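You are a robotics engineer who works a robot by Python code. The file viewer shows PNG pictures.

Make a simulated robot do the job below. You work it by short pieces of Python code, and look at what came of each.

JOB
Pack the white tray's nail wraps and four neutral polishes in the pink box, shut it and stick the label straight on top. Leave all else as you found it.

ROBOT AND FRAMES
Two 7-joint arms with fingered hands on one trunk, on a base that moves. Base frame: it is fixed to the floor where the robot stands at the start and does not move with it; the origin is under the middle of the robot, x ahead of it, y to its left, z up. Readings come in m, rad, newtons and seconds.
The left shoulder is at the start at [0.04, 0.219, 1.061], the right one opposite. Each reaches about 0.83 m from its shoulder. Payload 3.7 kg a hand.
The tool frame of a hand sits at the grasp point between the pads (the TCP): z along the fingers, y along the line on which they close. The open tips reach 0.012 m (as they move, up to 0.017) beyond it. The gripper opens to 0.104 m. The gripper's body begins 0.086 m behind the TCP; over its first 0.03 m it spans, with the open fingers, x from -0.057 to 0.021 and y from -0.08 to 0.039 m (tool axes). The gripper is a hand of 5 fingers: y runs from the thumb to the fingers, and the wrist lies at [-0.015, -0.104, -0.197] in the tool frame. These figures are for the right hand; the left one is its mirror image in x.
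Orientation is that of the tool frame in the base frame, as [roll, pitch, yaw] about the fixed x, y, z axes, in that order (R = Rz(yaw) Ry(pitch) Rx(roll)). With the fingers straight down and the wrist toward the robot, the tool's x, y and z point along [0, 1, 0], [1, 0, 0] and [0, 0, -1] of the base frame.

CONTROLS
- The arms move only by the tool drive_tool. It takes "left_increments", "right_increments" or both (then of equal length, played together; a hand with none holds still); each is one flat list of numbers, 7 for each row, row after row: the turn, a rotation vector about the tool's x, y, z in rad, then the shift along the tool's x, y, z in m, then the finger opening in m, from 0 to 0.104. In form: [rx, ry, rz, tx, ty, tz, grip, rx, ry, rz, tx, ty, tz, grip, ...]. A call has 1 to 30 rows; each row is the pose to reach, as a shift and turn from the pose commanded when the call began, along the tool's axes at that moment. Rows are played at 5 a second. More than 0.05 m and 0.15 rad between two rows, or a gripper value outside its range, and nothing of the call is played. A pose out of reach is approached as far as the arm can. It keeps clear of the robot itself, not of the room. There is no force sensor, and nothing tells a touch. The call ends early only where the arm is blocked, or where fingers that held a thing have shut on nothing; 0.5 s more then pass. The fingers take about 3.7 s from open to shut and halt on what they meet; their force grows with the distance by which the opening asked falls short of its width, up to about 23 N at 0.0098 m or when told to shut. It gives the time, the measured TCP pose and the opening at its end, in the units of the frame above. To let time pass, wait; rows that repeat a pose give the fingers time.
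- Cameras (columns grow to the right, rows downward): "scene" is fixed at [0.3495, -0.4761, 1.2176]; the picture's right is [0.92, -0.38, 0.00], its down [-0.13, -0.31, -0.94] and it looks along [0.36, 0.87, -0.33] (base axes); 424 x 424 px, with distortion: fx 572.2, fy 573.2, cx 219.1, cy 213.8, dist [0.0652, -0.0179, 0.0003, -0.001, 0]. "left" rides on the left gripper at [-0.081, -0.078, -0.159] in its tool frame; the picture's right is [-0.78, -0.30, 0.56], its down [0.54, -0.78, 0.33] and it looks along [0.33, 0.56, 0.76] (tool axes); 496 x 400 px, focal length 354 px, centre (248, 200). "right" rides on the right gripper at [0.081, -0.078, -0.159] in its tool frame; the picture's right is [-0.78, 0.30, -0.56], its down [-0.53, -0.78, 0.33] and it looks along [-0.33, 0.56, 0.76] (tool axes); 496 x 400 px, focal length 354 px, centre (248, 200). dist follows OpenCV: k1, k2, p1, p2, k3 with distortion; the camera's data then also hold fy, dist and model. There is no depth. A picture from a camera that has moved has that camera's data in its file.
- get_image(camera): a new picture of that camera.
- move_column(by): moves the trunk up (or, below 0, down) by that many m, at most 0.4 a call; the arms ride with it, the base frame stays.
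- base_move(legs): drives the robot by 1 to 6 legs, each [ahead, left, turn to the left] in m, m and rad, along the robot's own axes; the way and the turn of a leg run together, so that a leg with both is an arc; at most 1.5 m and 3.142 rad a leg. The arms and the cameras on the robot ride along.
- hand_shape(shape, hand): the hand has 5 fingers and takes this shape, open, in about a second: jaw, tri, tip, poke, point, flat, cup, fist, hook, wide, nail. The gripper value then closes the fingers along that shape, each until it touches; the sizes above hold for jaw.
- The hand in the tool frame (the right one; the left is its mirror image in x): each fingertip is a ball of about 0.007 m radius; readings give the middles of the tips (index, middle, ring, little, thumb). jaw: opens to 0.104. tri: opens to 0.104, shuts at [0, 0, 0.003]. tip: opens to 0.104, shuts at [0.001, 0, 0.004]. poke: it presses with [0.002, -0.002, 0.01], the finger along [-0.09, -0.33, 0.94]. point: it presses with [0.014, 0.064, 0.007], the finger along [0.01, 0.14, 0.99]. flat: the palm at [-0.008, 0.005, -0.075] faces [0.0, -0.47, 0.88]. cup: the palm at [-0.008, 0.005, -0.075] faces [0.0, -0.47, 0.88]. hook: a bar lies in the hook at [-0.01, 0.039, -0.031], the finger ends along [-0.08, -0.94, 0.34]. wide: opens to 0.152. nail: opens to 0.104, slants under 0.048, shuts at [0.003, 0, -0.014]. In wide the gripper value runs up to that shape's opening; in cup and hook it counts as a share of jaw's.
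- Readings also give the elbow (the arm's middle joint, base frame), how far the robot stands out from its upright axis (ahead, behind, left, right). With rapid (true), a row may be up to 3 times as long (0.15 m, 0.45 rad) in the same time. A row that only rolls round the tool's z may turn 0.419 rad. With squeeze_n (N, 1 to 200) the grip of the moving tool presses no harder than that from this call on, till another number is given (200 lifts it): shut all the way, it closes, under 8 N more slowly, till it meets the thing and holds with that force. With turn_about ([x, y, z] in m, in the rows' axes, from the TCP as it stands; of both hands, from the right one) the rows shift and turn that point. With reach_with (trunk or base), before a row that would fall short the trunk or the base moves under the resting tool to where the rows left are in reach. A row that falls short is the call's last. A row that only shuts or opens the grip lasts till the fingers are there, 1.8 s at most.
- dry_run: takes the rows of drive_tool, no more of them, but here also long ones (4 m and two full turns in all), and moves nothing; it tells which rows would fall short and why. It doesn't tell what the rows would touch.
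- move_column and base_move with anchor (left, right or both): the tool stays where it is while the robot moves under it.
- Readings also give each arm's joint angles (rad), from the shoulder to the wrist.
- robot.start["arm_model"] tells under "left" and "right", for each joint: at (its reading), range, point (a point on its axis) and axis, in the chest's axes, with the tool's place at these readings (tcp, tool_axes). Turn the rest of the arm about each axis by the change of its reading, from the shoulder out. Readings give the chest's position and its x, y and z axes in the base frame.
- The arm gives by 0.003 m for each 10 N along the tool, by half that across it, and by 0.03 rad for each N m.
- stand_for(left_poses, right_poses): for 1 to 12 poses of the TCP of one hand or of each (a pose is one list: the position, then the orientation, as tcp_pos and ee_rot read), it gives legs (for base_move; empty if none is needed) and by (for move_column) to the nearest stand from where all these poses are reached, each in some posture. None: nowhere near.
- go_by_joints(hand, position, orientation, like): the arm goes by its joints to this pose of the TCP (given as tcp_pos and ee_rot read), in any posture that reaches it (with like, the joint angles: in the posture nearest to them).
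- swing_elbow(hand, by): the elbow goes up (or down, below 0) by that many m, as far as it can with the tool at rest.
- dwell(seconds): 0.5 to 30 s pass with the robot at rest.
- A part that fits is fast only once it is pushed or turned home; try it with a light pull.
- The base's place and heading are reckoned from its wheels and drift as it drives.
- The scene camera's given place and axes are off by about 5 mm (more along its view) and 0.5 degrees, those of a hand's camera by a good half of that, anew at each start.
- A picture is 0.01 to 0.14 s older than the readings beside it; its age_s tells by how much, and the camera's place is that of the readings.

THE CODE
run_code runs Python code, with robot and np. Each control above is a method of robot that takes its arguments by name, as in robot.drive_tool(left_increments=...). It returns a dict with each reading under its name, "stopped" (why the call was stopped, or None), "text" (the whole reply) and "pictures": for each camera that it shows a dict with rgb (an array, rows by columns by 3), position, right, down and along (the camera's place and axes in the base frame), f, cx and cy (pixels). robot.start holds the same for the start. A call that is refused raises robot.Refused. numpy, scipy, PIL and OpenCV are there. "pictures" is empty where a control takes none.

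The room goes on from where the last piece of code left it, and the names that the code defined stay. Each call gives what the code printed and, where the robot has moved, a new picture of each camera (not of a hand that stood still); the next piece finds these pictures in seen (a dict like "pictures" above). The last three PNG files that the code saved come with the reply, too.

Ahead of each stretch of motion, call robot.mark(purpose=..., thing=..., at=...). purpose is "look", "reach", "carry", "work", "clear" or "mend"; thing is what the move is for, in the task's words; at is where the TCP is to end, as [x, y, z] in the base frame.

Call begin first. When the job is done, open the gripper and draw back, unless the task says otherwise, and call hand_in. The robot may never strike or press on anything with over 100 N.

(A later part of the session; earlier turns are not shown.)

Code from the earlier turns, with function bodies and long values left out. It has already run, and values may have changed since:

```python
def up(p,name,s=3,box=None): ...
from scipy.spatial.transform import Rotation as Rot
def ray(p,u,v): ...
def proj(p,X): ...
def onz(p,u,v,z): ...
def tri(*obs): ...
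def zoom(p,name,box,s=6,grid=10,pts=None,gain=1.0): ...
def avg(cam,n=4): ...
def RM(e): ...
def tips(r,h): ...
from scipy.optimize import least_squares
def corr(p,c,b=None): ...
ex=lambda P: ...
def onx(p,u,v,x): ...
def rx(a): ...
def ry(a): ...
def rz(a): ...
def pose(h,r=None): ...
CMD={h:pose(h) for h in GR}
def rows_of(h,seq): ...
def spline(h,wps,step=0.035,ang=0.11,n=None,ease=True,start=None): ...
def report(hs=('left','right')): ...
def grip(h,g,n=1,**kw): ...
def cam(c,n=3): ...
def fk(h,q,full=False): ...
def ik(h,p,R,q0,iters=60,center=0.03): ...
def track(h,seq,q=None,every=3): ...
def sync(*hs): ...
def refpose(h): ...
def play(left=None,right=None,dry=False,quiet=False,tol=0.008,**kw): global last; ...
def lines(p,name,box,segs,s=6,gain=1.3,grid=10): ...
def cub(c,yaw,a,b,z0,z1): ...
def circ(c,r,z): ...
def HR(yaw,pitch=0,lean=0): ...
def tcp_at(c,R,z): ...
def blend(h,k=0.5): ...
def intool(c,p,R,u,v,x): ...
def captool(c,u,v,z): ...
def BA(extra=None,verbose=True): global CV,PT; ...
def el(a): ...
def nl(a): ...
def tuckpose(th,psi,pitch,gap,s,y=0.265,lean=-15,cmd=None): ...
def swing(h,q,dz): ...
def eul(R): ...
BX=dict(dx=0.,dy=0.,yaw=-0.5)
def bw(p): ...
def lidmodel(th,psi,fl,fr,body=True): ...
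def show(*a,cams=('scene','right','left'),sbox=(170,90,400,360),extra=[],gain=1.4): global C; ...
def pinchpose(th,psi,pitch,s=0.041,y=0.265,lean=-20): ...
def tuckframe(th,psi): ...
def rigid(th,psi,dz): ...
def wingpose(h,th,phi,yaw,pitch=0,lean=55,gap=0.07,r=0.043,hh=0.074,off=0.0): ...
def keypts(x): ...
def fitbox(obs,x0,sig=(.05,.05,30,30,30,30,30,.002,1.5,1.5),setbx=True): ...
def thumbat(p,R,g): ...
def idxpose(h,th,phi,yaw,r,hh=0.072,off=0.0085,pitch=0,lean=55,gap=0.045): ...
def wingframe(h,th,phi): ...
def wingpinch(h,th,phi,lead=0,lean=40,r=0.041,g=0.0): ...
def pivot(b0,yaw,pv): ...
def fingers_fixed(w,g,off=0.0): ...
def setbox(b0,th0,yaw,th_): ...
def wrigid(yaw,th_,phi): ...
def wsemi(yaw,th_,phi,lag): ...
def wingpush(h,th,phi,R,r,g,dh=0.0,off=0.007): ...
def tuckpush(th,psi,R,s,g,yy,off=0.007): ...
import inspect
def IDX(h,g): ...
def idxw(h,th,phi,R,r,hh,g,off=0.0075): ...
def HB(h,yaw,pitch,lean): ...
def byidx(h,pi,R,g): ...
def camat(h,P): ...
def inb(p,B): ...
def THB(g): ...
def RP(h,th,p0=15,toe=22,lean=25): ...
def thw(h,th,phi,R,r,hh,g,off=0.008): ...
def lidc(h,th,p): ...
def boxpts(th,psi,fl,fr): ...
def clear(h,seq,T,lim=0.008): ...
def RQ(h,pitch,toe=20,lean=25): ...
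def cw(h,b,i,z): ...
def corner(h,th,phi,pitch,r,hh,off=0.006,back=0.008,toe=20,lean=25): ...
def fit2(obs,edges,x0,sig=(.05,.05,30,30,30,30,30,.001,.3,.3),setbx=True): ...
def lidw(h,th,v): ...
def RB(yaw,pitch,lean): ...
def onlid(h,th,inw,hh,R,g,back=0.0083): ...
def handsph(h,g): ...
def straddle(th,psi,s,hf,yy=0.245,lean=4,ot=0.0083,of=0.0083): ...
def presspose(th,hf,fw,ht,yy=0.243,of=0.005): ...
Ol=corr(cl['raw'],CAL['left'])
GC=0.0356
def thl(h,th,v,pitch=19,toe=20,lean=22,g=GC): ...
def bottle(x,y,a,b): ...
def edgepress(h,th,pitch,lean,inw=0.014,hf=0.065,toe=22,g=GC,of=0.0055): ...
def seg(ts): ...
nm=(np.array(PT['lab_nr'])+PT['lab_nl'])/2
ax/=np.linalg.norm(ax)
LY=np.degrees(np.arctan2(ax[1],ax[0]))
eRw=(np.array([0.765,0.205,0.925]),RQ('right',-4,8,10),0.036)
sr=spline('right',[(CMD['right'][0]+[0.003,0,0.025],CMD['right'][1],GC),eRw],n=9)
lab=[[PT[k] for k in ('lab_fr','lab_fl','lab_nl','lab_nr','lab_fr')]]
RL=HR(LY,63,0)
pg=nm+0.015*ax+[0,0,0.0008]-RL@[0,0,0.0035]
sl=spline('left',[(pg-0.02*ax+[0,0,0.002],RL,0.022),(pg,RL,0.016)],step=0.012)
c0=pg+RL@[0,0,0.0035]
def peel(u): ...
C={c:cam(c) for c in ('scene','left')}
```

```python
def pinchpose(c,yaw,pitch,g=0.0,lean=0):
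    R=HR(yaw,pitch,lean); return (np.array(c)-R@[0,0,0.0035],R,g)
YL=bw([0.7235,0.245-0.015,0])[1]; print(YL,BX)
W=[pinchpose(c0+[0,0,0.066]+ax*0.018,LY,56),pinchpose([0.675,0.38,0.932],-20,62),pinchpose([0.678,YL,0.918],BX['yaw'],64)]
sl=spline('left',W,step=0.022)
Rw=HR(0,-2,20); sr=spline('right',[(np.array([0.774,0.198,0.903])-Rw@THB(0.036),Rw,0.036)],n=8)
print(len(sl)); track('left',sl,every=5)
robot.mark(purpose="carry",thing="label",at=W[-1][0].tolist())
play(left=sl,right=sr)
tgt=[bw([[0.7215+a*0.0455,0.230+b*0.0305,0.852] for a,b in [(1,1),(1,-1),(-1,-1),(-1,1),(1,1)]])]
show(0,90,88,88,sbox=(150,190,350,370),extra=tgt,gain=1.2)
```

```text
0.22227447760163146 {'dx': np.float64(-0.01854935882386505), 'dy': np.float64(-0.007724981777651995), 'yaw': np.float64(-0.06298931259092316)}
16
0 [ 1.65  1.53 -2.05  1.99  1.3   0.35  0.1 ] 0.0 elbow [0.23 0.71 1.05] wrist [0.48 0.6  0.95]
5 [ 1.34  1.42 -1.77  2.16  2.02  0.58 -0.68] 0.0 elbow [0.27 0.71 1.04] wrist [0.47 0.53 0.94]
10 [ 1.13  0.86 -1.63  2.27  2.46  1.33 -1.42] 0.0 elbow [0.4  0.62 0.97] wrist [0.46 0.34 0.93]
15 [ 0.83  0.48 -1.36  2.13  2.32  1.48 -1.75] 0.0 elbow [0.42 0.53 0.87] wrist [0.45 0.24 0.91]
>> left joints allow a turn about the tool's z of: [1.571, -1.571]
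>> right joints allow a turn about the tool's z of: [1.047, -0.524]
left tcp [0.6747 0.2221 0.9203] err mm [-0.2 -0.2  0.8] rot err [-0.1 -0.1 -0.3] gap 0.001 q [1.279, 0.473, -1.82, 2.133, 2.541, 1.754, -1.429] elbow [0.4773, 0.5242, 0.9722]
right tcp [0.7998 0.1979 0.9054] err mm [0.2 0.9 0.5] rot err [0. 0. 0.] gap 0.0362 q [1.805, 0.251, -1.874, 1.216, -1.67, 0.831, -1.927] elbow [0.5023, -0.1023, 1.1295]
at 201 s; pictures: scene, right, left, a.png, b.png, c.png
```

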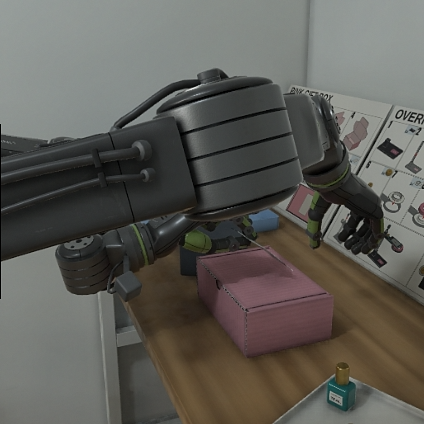

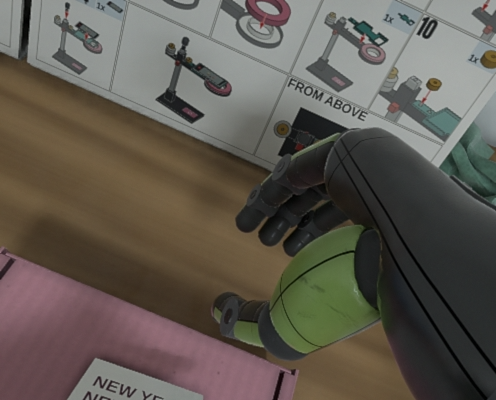

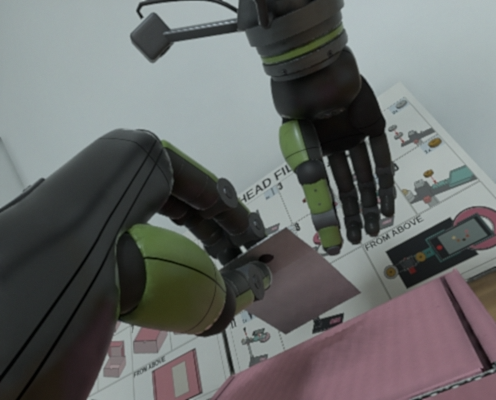

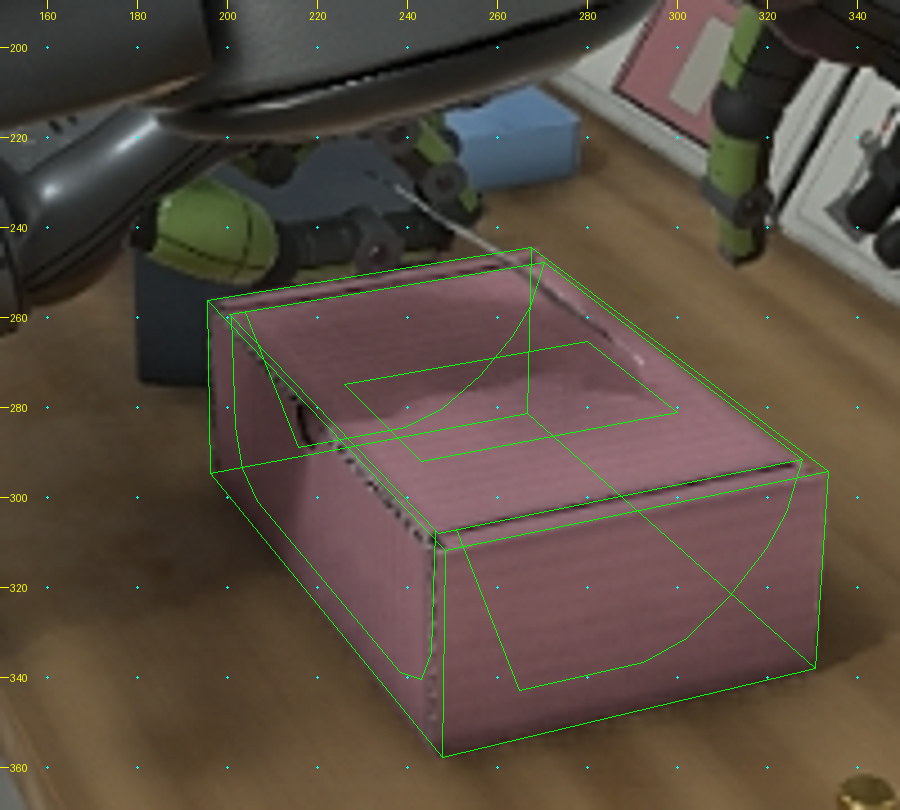

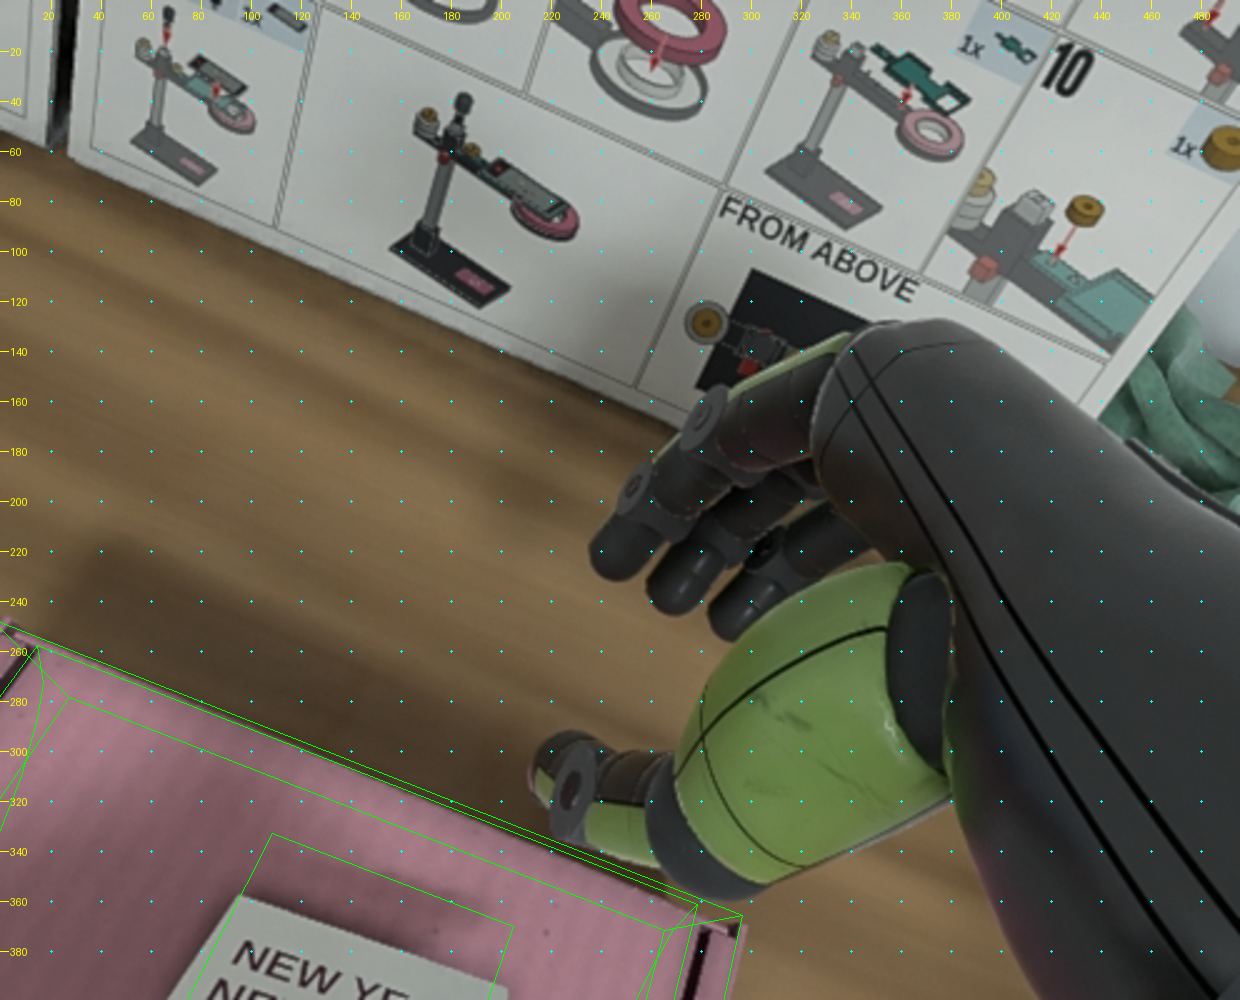

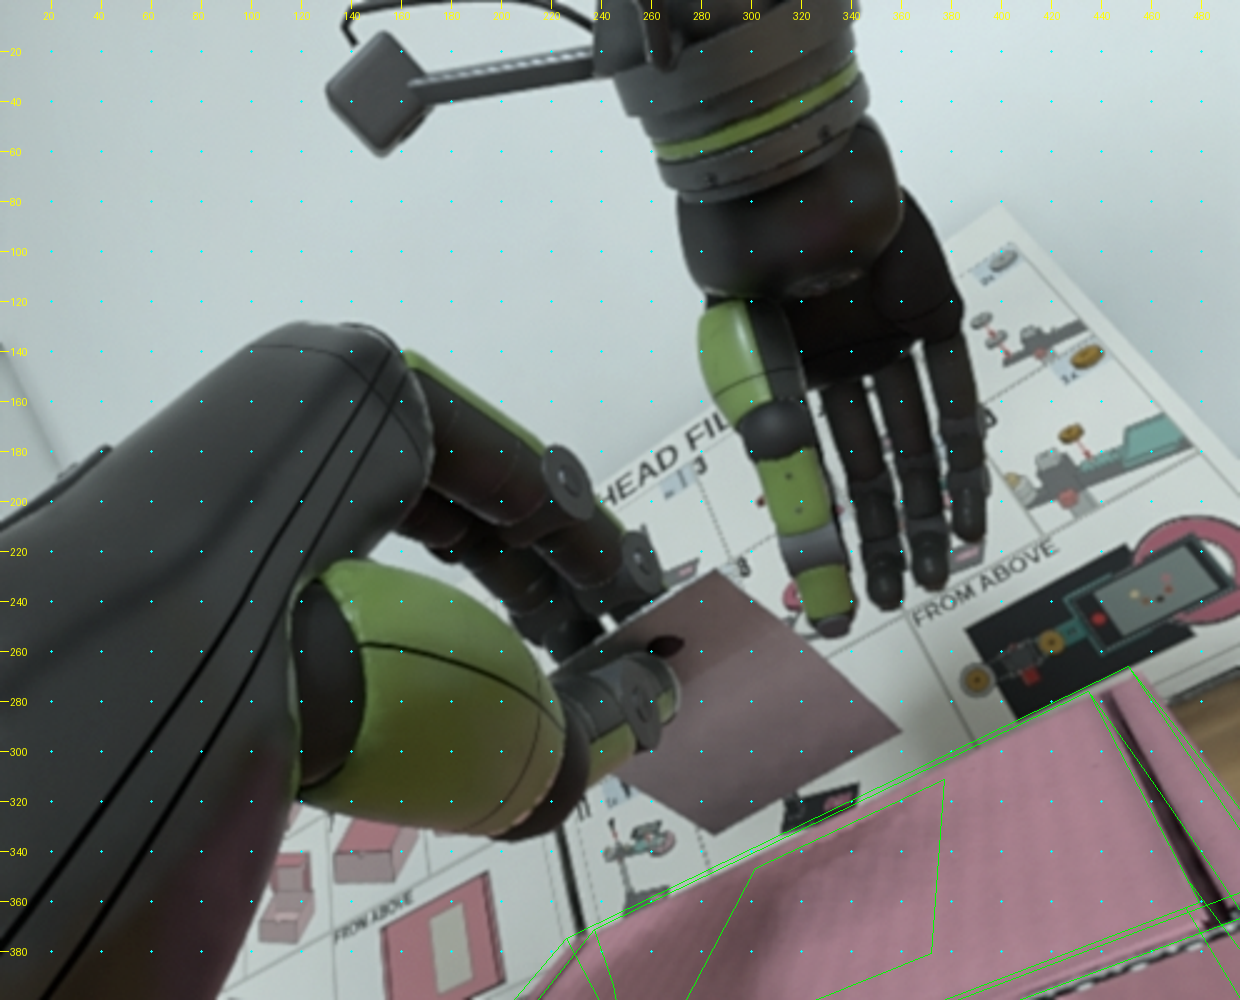

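```python
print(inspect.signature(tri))
def tri2(obs):
    A=np.zeros((3,3));b=np.zeros(3)
    for c,uv in obs:
        o=np.array(C[c]['position']); d=onz(C[c],*uv,0.5)-o; d/=np.linalg.norm(d); M=np.eye(3)-np.outer(d,d); A+=M;b+=M@o
    p=np.linalg.solve(A,b); print(p,[np.round(proj(C[c],p)[0]-uv,1) for c,uv in obs]); return p
fl=tri2([('right',(95.5,357.5)),('left',(285,333.5))]); fr=tri2([('right',(203,394.5)),('left',(360.5,292))])
d=fl-fr; print(np.linalg.norm(d),'yaw',np.degrees(np.arctan2(-d[0],d[1])),'roll',np.degrees(np.arctan2(d[2],d[1])))
print(proj(C['scene'],np.array([fl,fr])))
a=onz(C['right'],2,246.5,.852); b=onz(C['right'],299,369.5,.852); print(a,b,np.degrees(np.arctan2(-(a-b)[0],(a-b)[1])))
def lc(x):
    R=rz(x[3])@ry(x[4])@rx(x[5]); return {k:x[:3]+R@v for k,v in dict(fl=[0,.0305,0],fr=[0,-.0305,0],nr=[-.091,-.0305,0],nl=[-.091,.0305,0]).items()}
ob=[('right','fl',(95.5,357.5)),('right','fr',(203,394.5)),('left','fl',(285,333.5)),('left','fr',(360.5,292)),('left','nr',(286,227.5)),('scene','fr',(292.5,270.5))]
def f(x):
    K=lc(x); r=list(np.ravel([proj(C[c],K[n])[0]-uv for c,n,uv in ob]))
    for c,a,b,uv in [('right','fl','nl',(67,399)),('left','nr','nl',(222,265)),('left','fl','nl',(246,311))]:
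        A,B=proj(C[c],np.array([K[a],K[b]])); d=(B-A)/np.linalg.norm(B-A); e=np.array(uv)-A; r.append(d[0]*e[1]-d[1]*e[0])
    return r
s=least_squares(f,[.745,.222,.875,0,33,0],x_scale=[.01,.01,.01,3,3,3]); print(s.x,np.round(s.fun,1))
```

```text
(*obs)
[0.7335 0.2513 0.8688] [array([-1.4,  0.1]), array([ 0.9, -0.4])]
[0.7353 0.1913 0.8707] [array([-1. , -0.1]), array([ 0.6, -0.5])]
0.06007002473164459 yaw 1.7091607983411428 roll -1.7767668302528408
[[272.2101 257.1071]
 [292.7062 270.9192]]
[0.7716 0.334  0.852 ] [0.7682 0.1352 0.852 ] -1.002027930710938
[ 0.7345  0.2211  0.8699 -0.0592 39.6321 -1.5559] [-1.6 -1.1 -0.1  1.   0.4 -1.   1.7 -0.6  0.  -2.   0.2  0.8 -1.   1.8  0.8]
at 201 s; pictures: none, as the robot has not moved
```

```python
yw=-1.3; y1=YL+0.0025
W=[pinchpose([0.687,y1,0.904],yw,67,lean=1.2),pinchpose([0.6865,y1,0.896],yw,68,lean=1.2),pinchpose([0.680,y1,0.8795],yw,68,lean=1.2)]
sl=spline('left',W,n=9)
robot.mark(purpose="carry",thing="label",at=W[-1][0].tolist())
Rw=HR(0,-2,10); sr=spline('right',[(np.array([0.765,0.212,0.893])-Rw@THB(0.036),HR(0,-2,14),0.036),(np.array([0.740,YL,0.880])-Rw@THB(0.036),Rw,0.036)],n=9)
play(left=sl,right=sr)
show(0,90,88,88,sbox=(150,190,350,370),extra=tgt,gain=1.2)
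```

```text
>> left joints allow a turn about the tool's z of: [1.745, -1.92]
>> right joints allow a turn about the tool's z of: [1.047, -0.698]
left tcp [0.6765 0.2263 0.8816] err mm [-0.3  1.5  0.8] rot err [ 0.  -0.2 -0.1] gap 0.0001 q [1.093, 0.485, -1.787, 2.018, 2.306, 1.674, -1.414] elbow [0.4549, 0.5287, 0.9216]
right tcp [0.7655 0.2216 0.883 ] err mm [-0.1 -0.2  0.9] rot err [ 0.1  0.2 -0.1] gap 0.0362 q [1.848, 0.138, -1.951, 1.286, -1.759, 0.949, -1.785] elbow [0.5092, -0.0663, 1.1423]
at 203 s; pictures: scene, right, left, a.png, b.png, c.png
```

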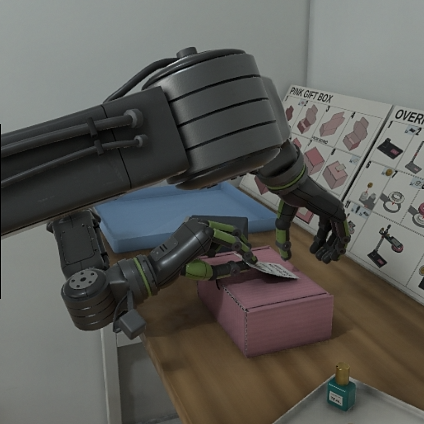

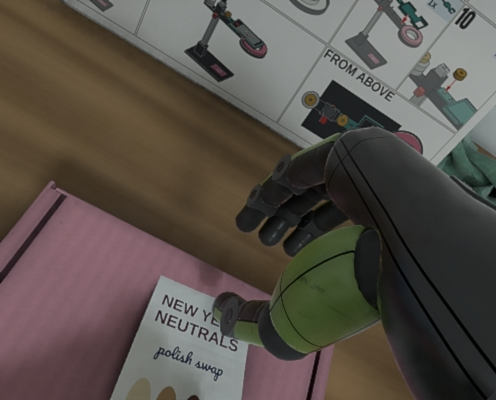

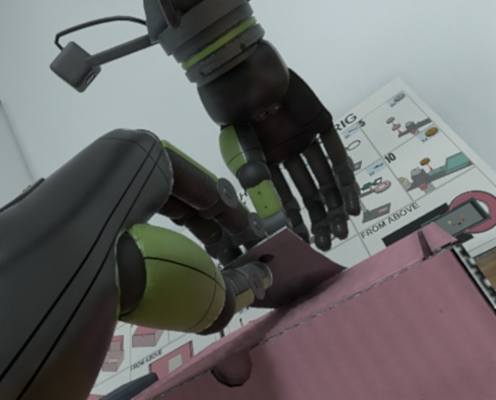

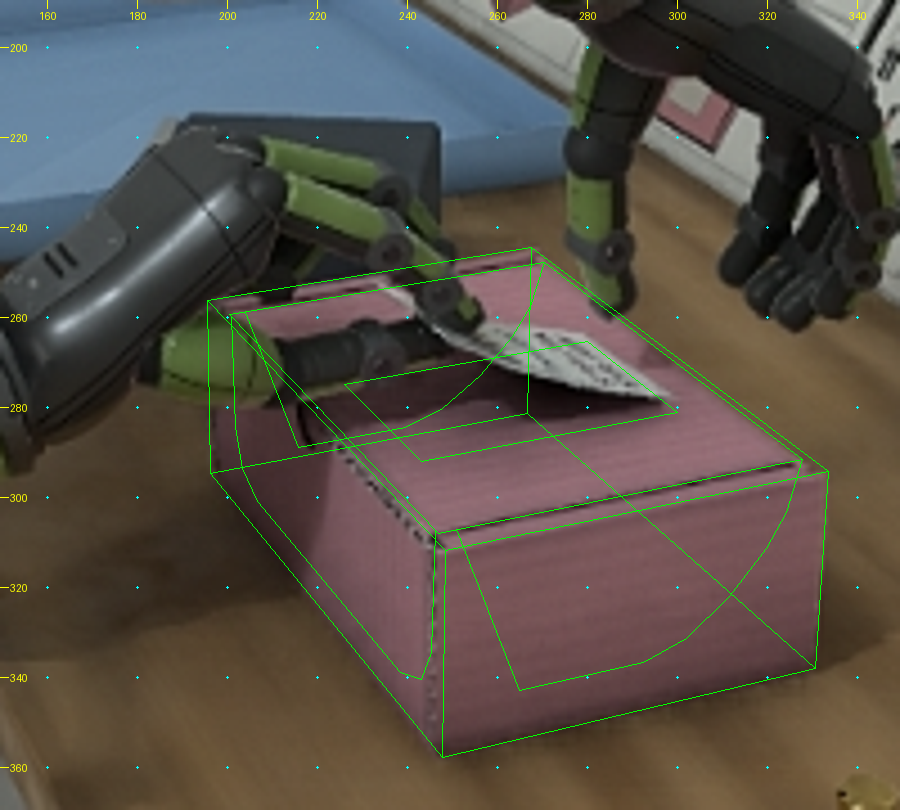

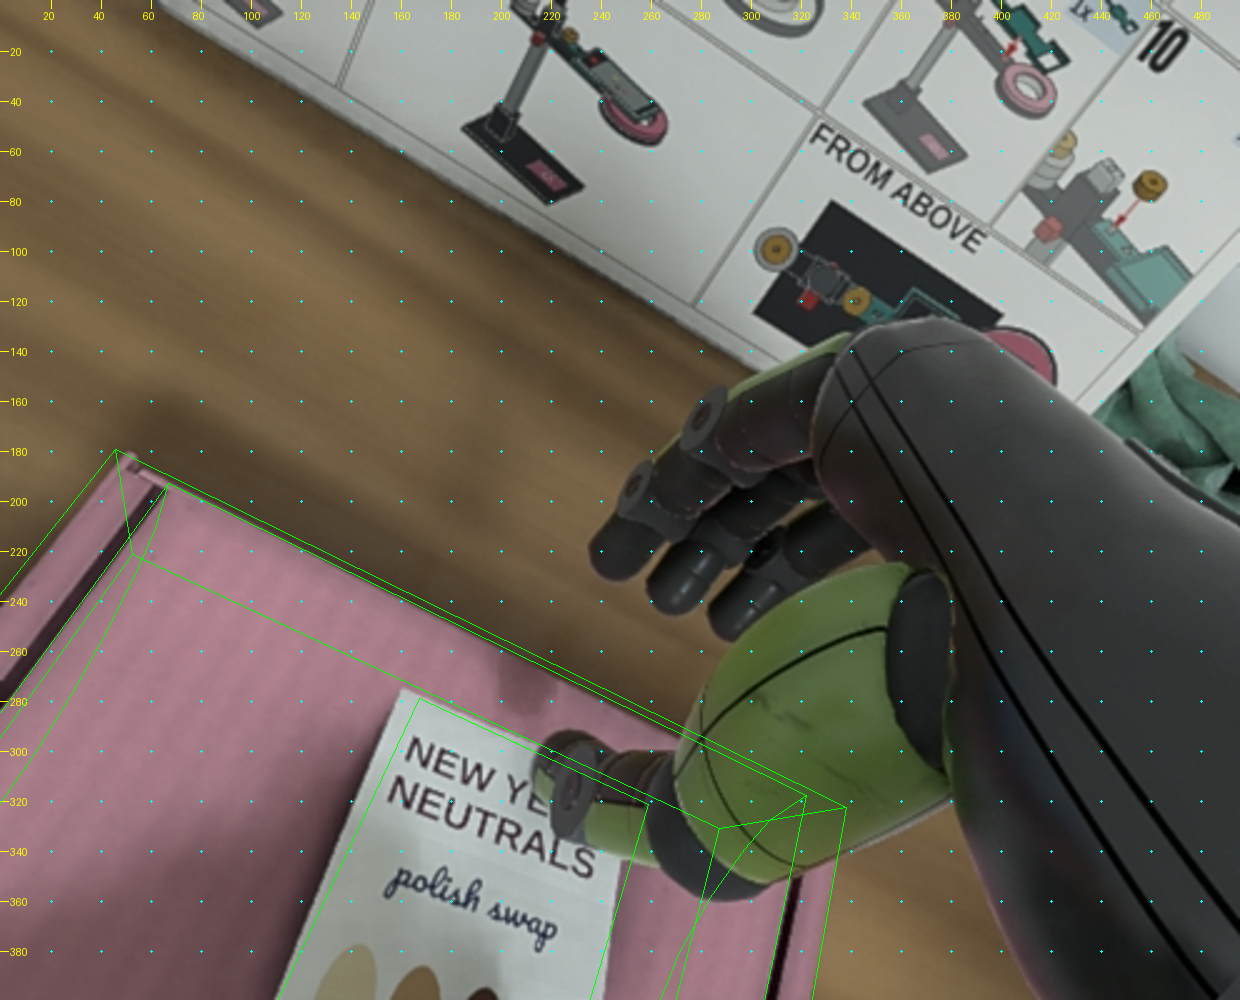

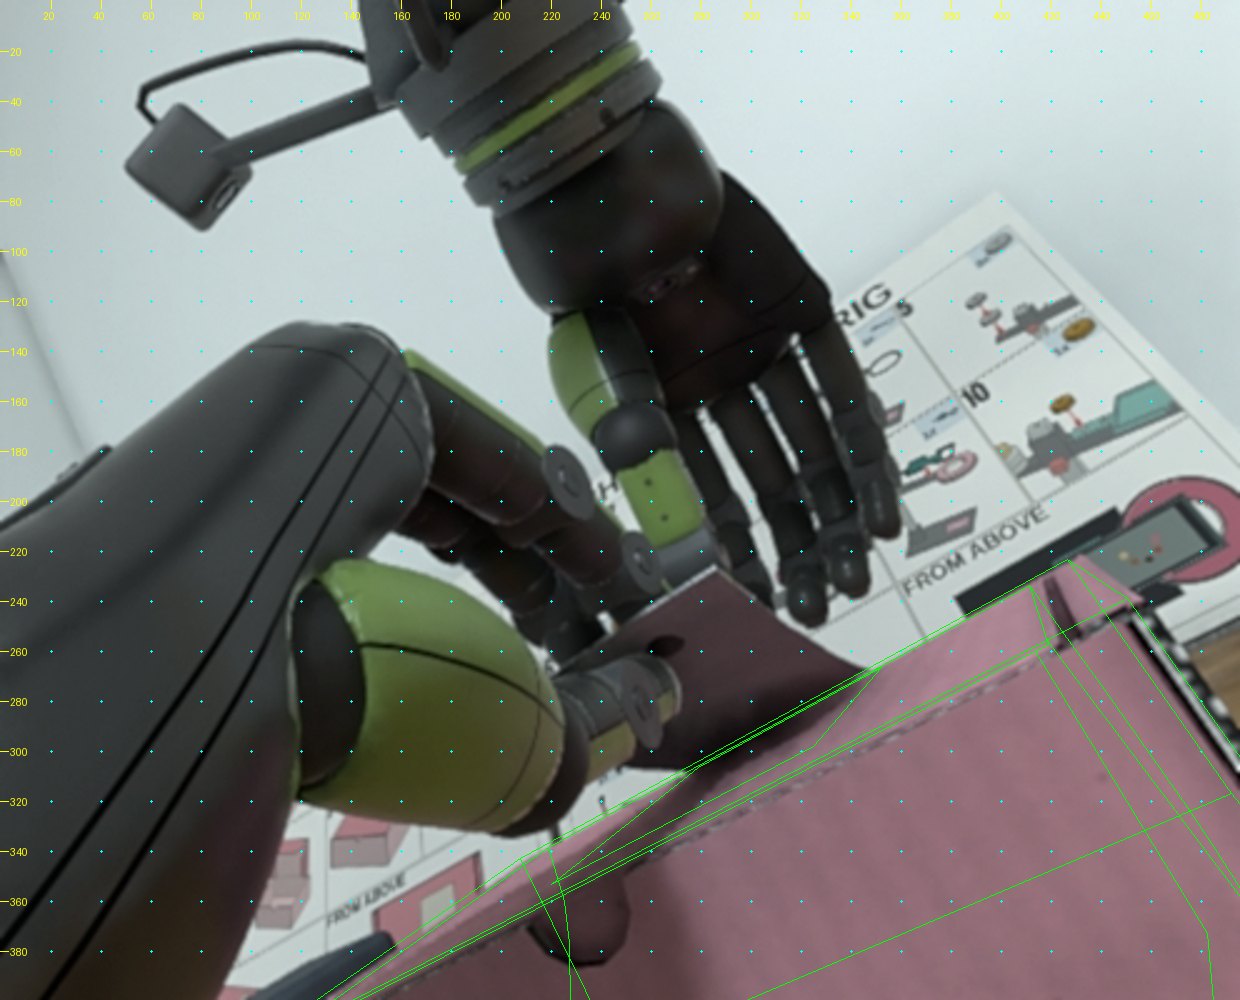

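```python
YL=0.2262
e=(np.array([0.739,YL,0.8558])-Rw@THB(0.036),Rw,0.036)
robot.mark(purpose="work",thing="label",at=e[0].tolist())
play(right=spline('right',[e],n=5),left=spline('left',[pinchpose([0.6812,y1,0.8785],yw,68,lean=1.2)],n=5))
p,R=CMD['left']; g=0.016; p1=p+R@[0,g/2,0]
e=(np.array([0.60,0.30,0.925]),HR(-8,60,0),0.03)
robot.mark(purpose="clear",thing="label",at=e[0].tolist())
sl=[(p+R@[0,gg/2,0],R,gg) for gg in (0.004,0.010,g,g)]+spline('left',[(p1+[-0.032,0,0.002],R,0.018),e],step=0.018,start=(p1,R,g))
play(left=sl)
show(0,90,88,88,sbox=(150,190,350,370),extra=tgt,gain=1.2)
```

```text
>> left joints allow a turn about the tool's z of: [1.745, -1.92]
>> right joints allow a turn about the tool's z of: [1.047, -0.698]
left tcp [0.6775 0.2252 0.8802] err mm [-0.5  0.4  0.4] rot err [ 0.1 -0.2 -0.1] gap 0.0001 q [1.089, 0.482, -1.787, 2.009, 2.306, 1.67, -1.41] elbow [0.4574, 0.5271, 0.9222]
right tcp [0.7653 0.2251 0.8614] err mm [ 0.7 -0.6  3.5] rot err [ 0.   0.3 -0.2] gap 0.0373 q [1.81, 0.122, -1.967, 1.271, -1.791, 0.925, -1.763] elbow [0.5095, -0.0628, 1.1268]
left hand would fall short: row 13 (row 13: joint 4 at its end (1 is at the shoulder); short by 0.003 m and 0.0 rad; the last pose is in reach with the trunk moved by 0.05 m; with reach_with the robot looks for a place from which the rows are in reach)
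left fingertips at the last pose, as now bent (base frame): [[0.603, 0.292, 0.927], [0.607, 0.309, 0.927], [0.546, 0.333, 0.954], [0.542, 0.346, 0.956], [0.599, 0.301, 0.919]]
Traceback (most recent call last):
  File "code118", line 10, in <module>
    play(left=sl)
    ~~~~^^^^^^^^^
  File "code15", line 16, in play
    if 'fall short' in t: print(t); raise RuntimeError('would fall short')
                                    ^^^^^^^^^^^^^^^^^^^^^^^^^^^^^^^^^^^^^^
RuntimeError: would fall short
at 205 s; pictures: scene, right
```

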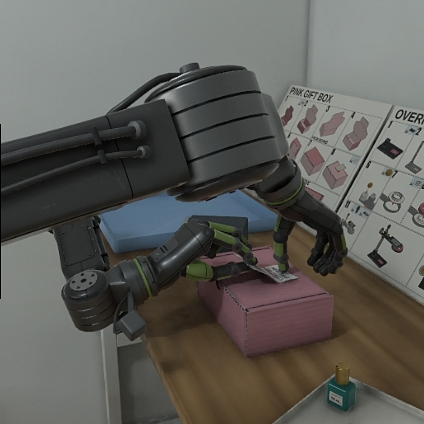

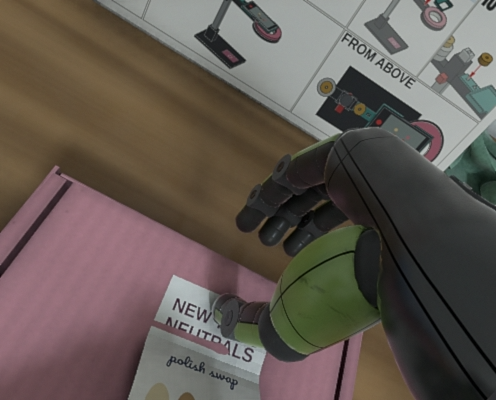

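```python
zoom(seen['right'],'d.png',(110,250,310,400),5,grid=20,gain=1.5)
e=(np.array([0.635,0.39,0.955]),HR(-8,56,0),0.03)
robot.mark(purpose="clear",thing="label",at=e[0].tolist())
sl=[(p+R@[0,gg/2,0],R,gg) for gg in (0.004,0.010,g,g)]+spline('left',[(p1+[-0.030,0,0.002],R,0.018),(np.array([0.635,0.26,0.905]),HR(-3,66,0),0.022),e],step=0.022,start=(p1,R,g))
play(left=sl)
C={c:cam(c) for c in ('scene','right')}
lines(C['scene'],'a.png',(180,210,350,370),tgt,6,gain=1.3,grid=20)
lines(C['right'],'b.png',(110,250,310,400),tgt,5,gain=1.5,grid=20)
```

```text
>> left joints allow a turn about the tool's z of: [0.698, -0.175]
left tcp [0.6347 0.392  0.9552] err mm [-0.3  2.   0.2] rot err [ 0.2 -0.1 -0.1] gap 0.033 q [1.306, 1.312, -1.672, 2.487, 2.665, 1.08, -1.365] elbow [0.2971, 0.6971, 1.03]
at 209 s; pictures: scene, left, d.png, a.png, b.png
```

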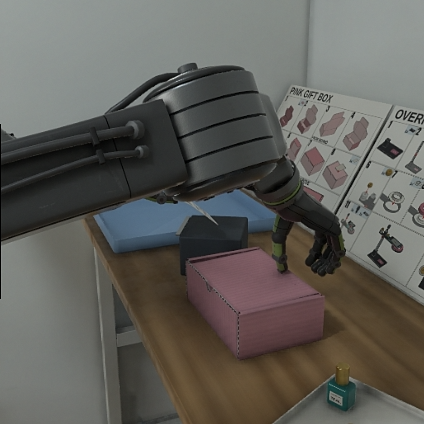

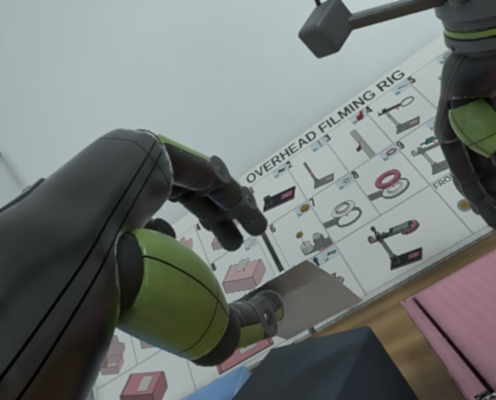

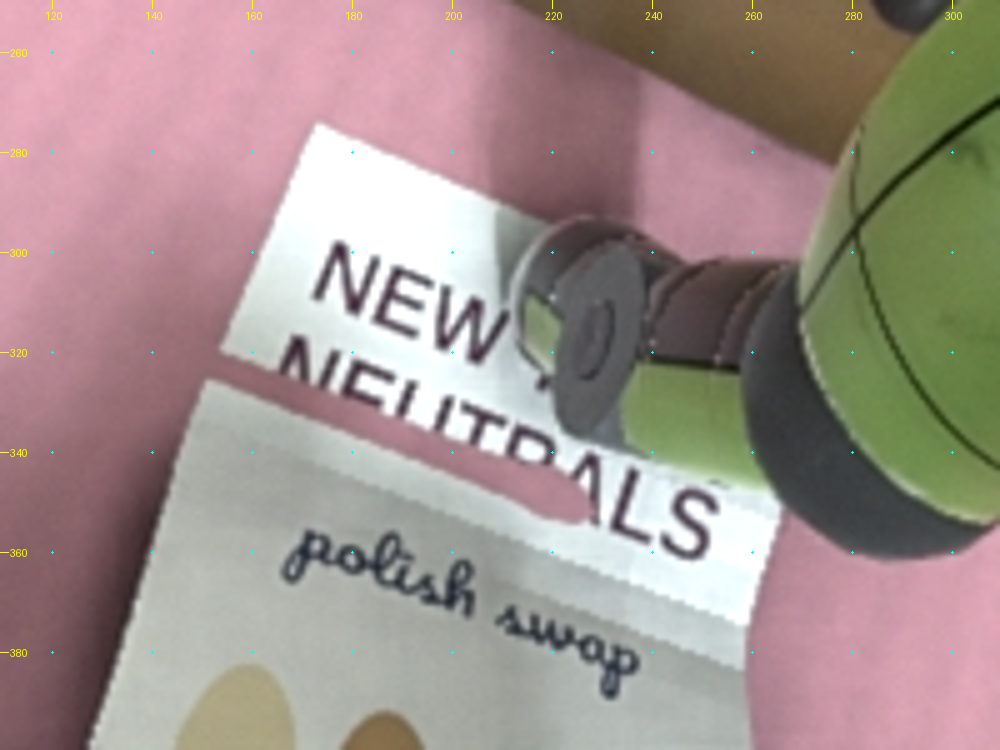

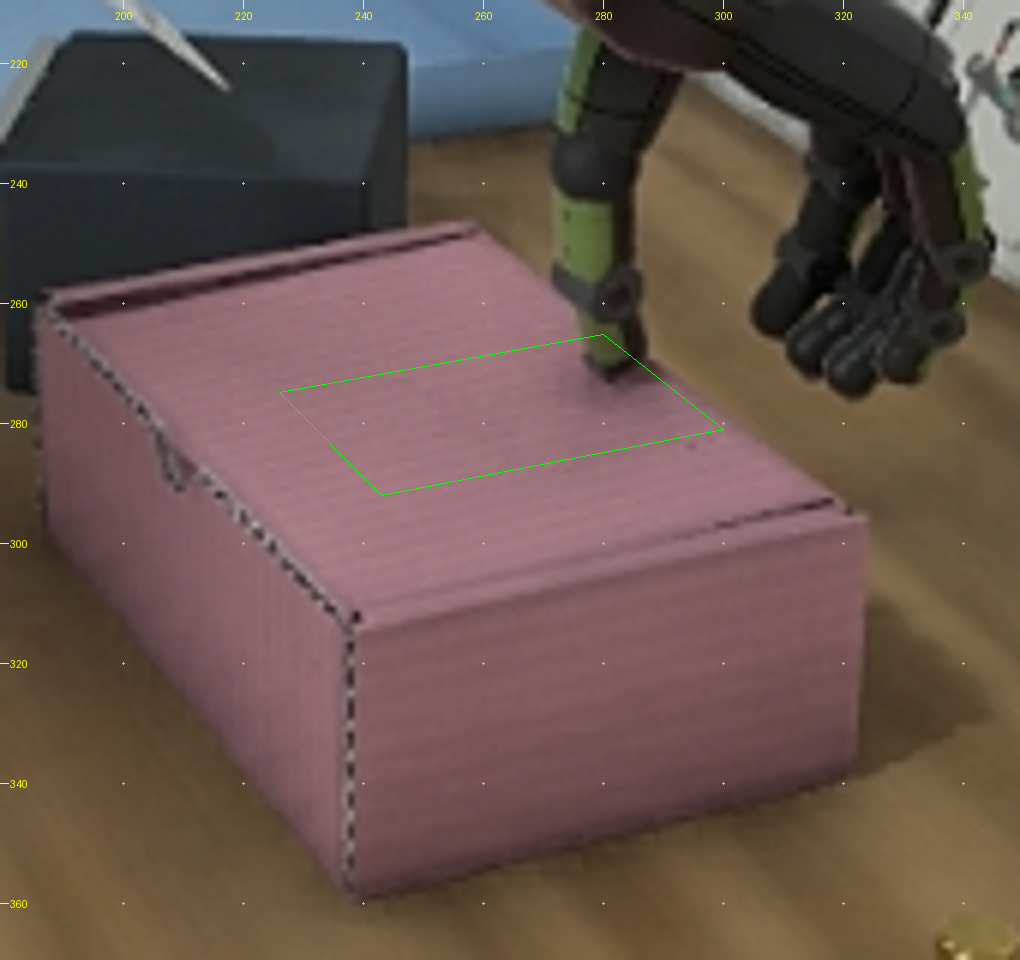

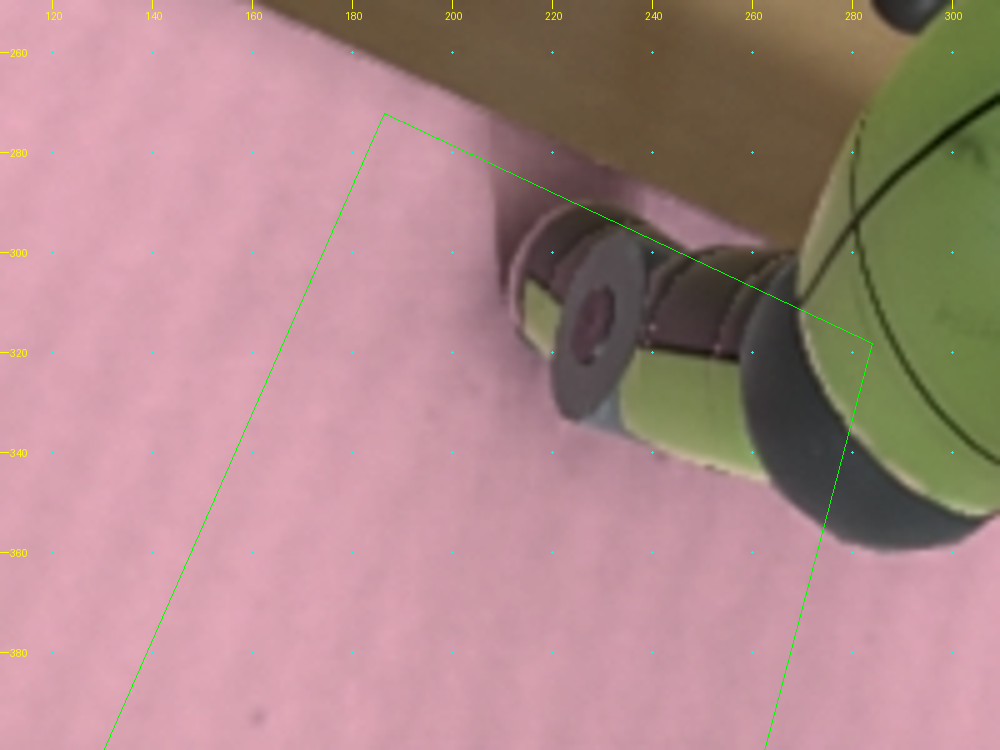

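```python
C={c:cam(c) for c in ('scene','right','left')}
zoom(C['left'],'a.png',(200,220,400,380),6,grid=10,gain=1.8)
zoom(C['right'],'b.png',(0,130,400,400),3,grid=20,gain=1.5)
zoom(C['scene'],'c.png',(140,170,260,260),9,grid=10,gain=1.5)
```

```text
at 209 s; pictures: a.png, b.png, c.png
```

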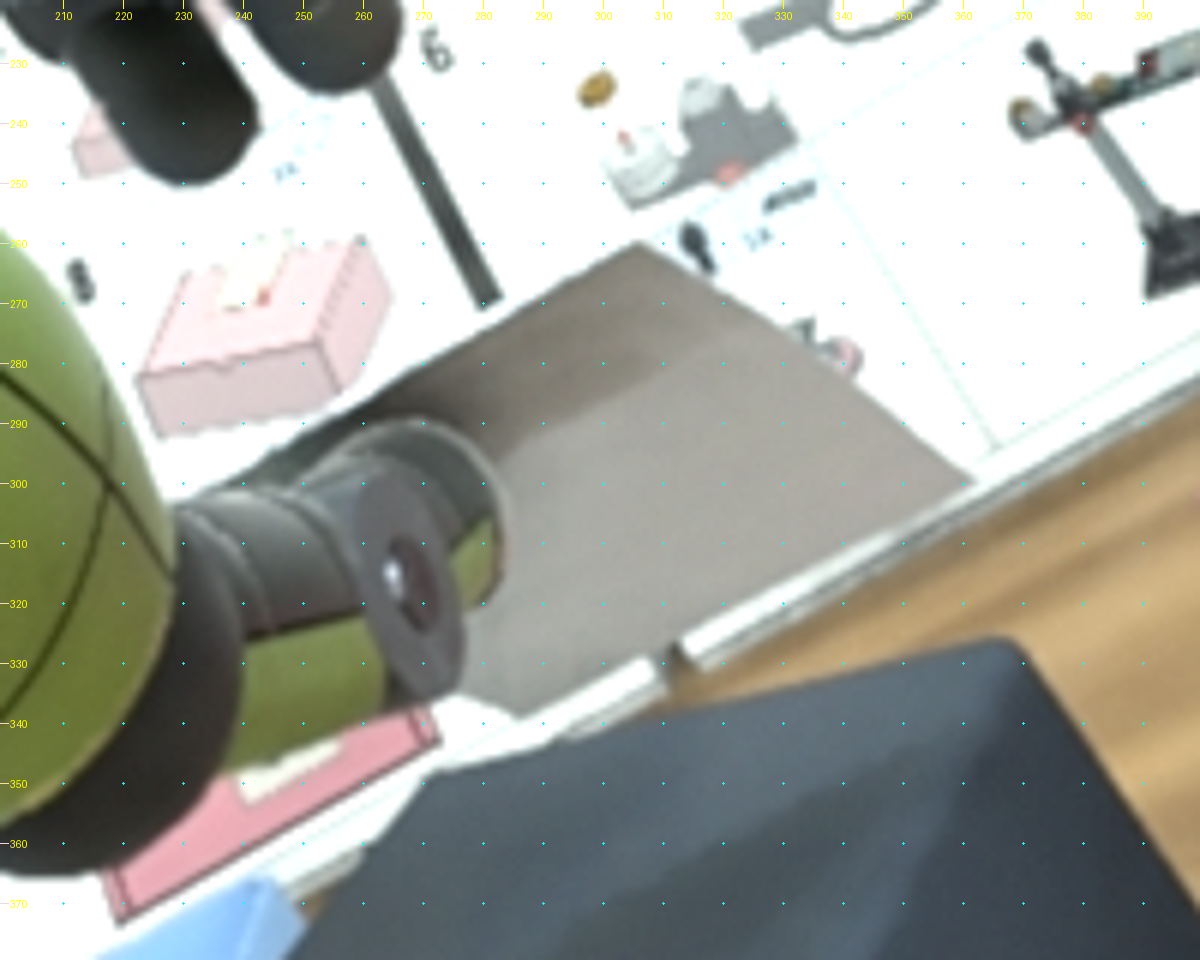

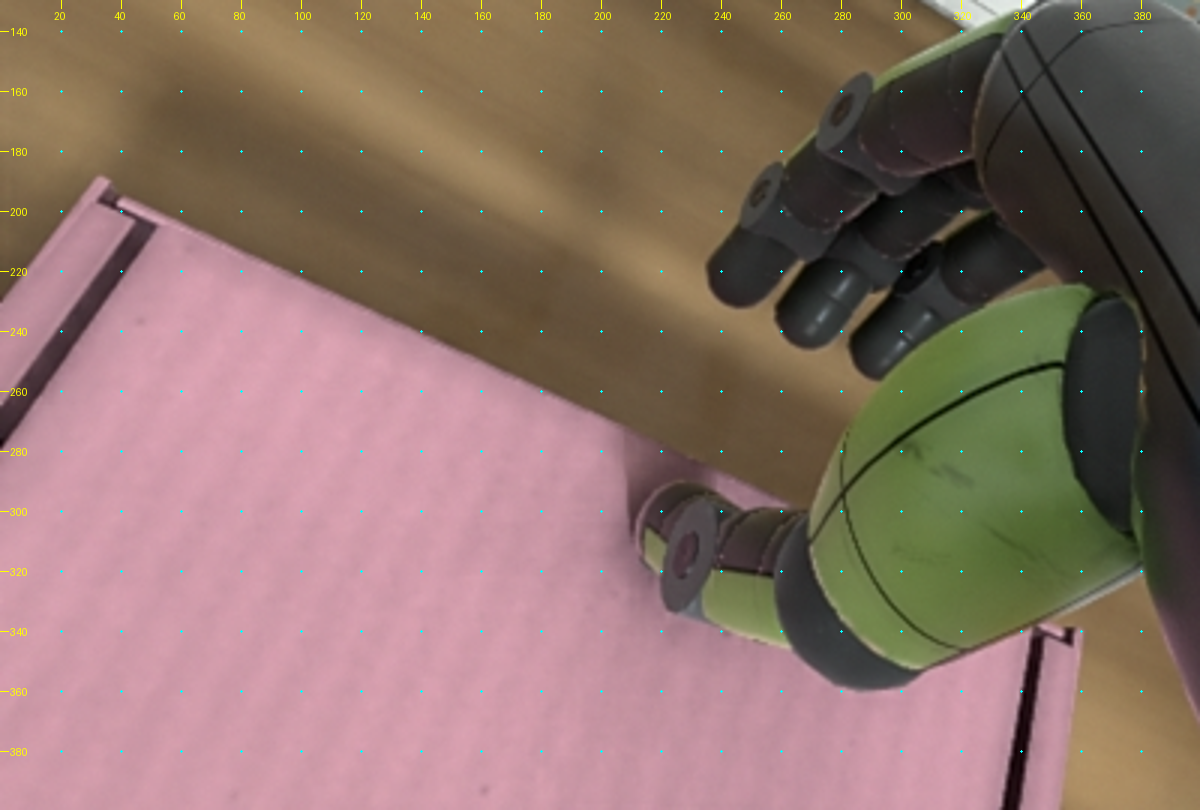

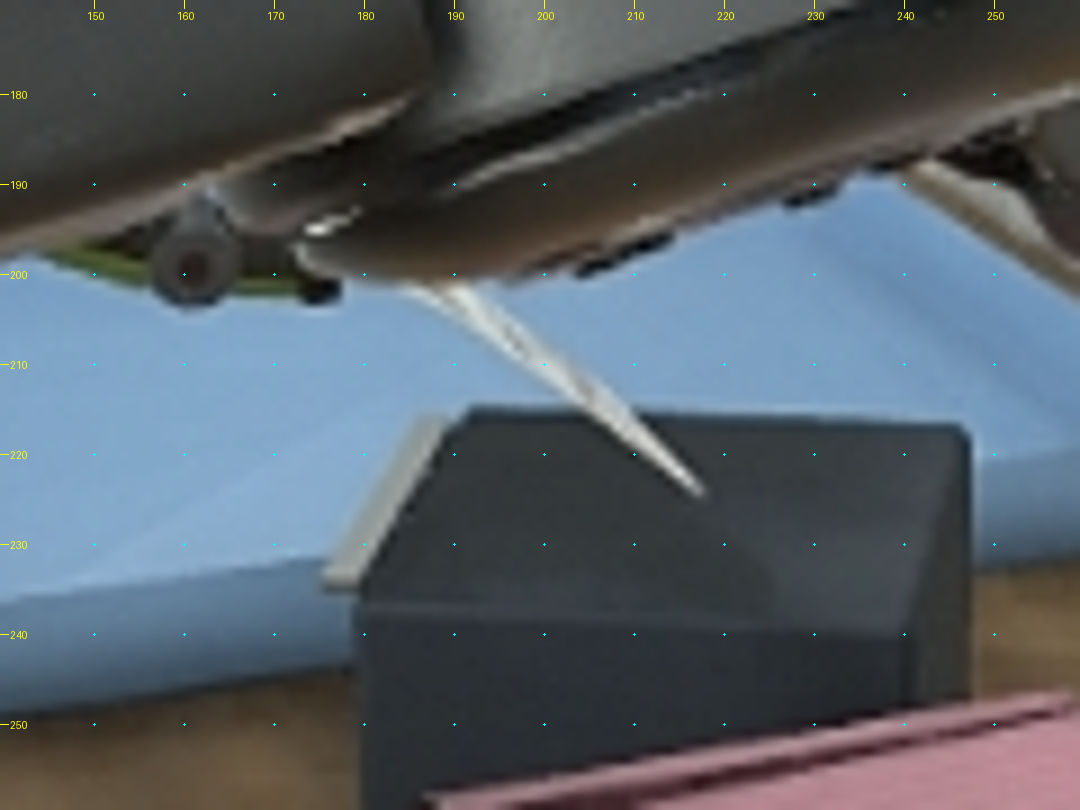

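```python
obs=[('right','BLt',(32,188)),('right','BRt',(360,339)),('scene','FRt',(238,314)),('scene','FRb',(238,359)),('scene','BRt',(324.5,295.5)),('scene','BRb',(322.5,339)),('scene','FLt',(186,259)),('left','BLt',(401,303))]
x=fit2(obs,[('right','BLt','FLt',(0,229)),('right','BRt','FRt',(353,399))],[-.032,-.008,0,0,90,87,87,0,0,0],sig=(.05,.05,30,30,30,30,30,.001,.1,.1))
def fitlab(ob,ed,x0):
    def f(x):
        K=lc(x); r=list(np.ravel([proj(C[c],K[n])[0]-uv for c,n,uv in ob]))
        for c,a,b,uv in ed:
            A,B=proj(C[c],np.array([K[a],K[b]])); d=(B-A)/np.linalg.norm(B-A); e=np.array(uv)-A; r.append(d[0]*e[1]-d[1]*e[0])
        return r
    s=least_squares(f,x0,x_scale=[.01,.01,.01,3,3,3]); print(s.x,np.round(s.fun,1)); return s.x
xl=fitlab([('left','fl',(286,339)),('left','fr',(362.5,299.5)),('left','nr',(306,259.5)),('scene','fr',(218,224.5))],[('left','nr','nl',(230,302)),('scene','fl','nl',(191,201))],[.69,.38,.89,-8,36,0])
tt=CMD['left'][0]+CMD['left'][1]@THB(0.031); Rl=rz(xl[3])@ry(xl[4])@rx(xl[5]); print('thumb in label frame',(tt-xl[:3])@Rl, 'label in tool', Rot.from_matrix(CMD['left'][1].T@Rl).as_matrix())
```

```text
{'dx': -0.0334, 'dy': -0.0069, 'yaw': 0.8234, 'th': 0.0, 'psi': 90.0, 'fl': 87.0, 'fr': 87.0, 'dz': -0.001, 'ra': -0.1188, 'rb': 0.0392}
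[-0.3  0.6 -0.   0.7  1.1  0.3  0.8  1.6 -0.1  0.5 -0.5  0.9  0.  -0.4 -2.7 -2.7  0.3 -0.8]
[ 0.6911  0.3879  0.8906 -4.1711 38.098   1.1981] [-0.5 -0.6  0.   0.1 -0.3 -0.3  0.5  1.5  0.2  1.5]
thumb in label frame [-0.0792 -0.0015 -0.0067] label in tool [[ 0.0526  0.9984  0.0203]
 [-0.0724 -0.0165  0.9972]
 [ 0.996  -0.0539  0.0715]]
at 209 s; pictures: none, as the robot has not moved
```

```python
def bythumb(t,R,g): return (np.array(t)-R@THB(g),R,g)
YL=bw([0.7235,0.230,0])[1]; yw=-1.5
e=bythumb([0.664,YL-0.001,0.905],HR(yw,60,0),0.03)
sl=spline('left',[bythumb([0.652,0.28,0.922],HR(-4,59,0),0.03),e],step=0.022)
sr=spline('right',[bythumb([0.745,0.218,0.878],HR(0,-3,14),0.036),bythumb([0.757,0.20,0.895],HR(0,-4,20),0.036)],n=6)
robot.mark(purpose="mend",thing="label",at=e[0].tolist())
play(left=sl,right=sr)
tgt=[bw([[0.7215+a*0.0455,0.230+b*0.0305,0.851] for a,b in [(1,1),(1,-1),(-1,-1),(-1,1),(1,1)]])]
C={c:cam(c) for c in ('scene','right','left')}
lines(C['scene'],'a.png',(150,190,340,370),tgt,5,gain=1.3,grid=20)
lines(C['right'],'b.png',(0,200,330,400),tgt,4,gain=1.4,grid=20)
lines(C['left'],'c.png',(200,220,400,380),[],6,gain=1.5,grid=10)
```

```text
>> left joints allow a turn about the tool's z of: [1.571, -1.571]
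>> right joints allow a turn about the tool's z of: [1.222, -0.698]
left tcp [0.6736 0.2203 0.926 ] err mm [ 1.  -1.6  0. ] rot err [ 0.1  0.  -0.1] gap 0.0296 q [1.183, 0.513, -1.649, 2.18, 2.587, 1.66, -1.56] elbow [0.4663, 0.535, 0.9484]
right tcp [0.7825 0.1987 0.8951] err mm [-0.1 -0.3 -0.9] rot err [-0.1  0.1  0. ] gap 0.0368 q [1.801, 0.265, -1.874, 1.267, -1.67, 0.85, -1.895] elbow [0.5042, -0.1056, 1.1275]
at 212 s; pictures: scene, right, left, a.png, b.png, c.png
```

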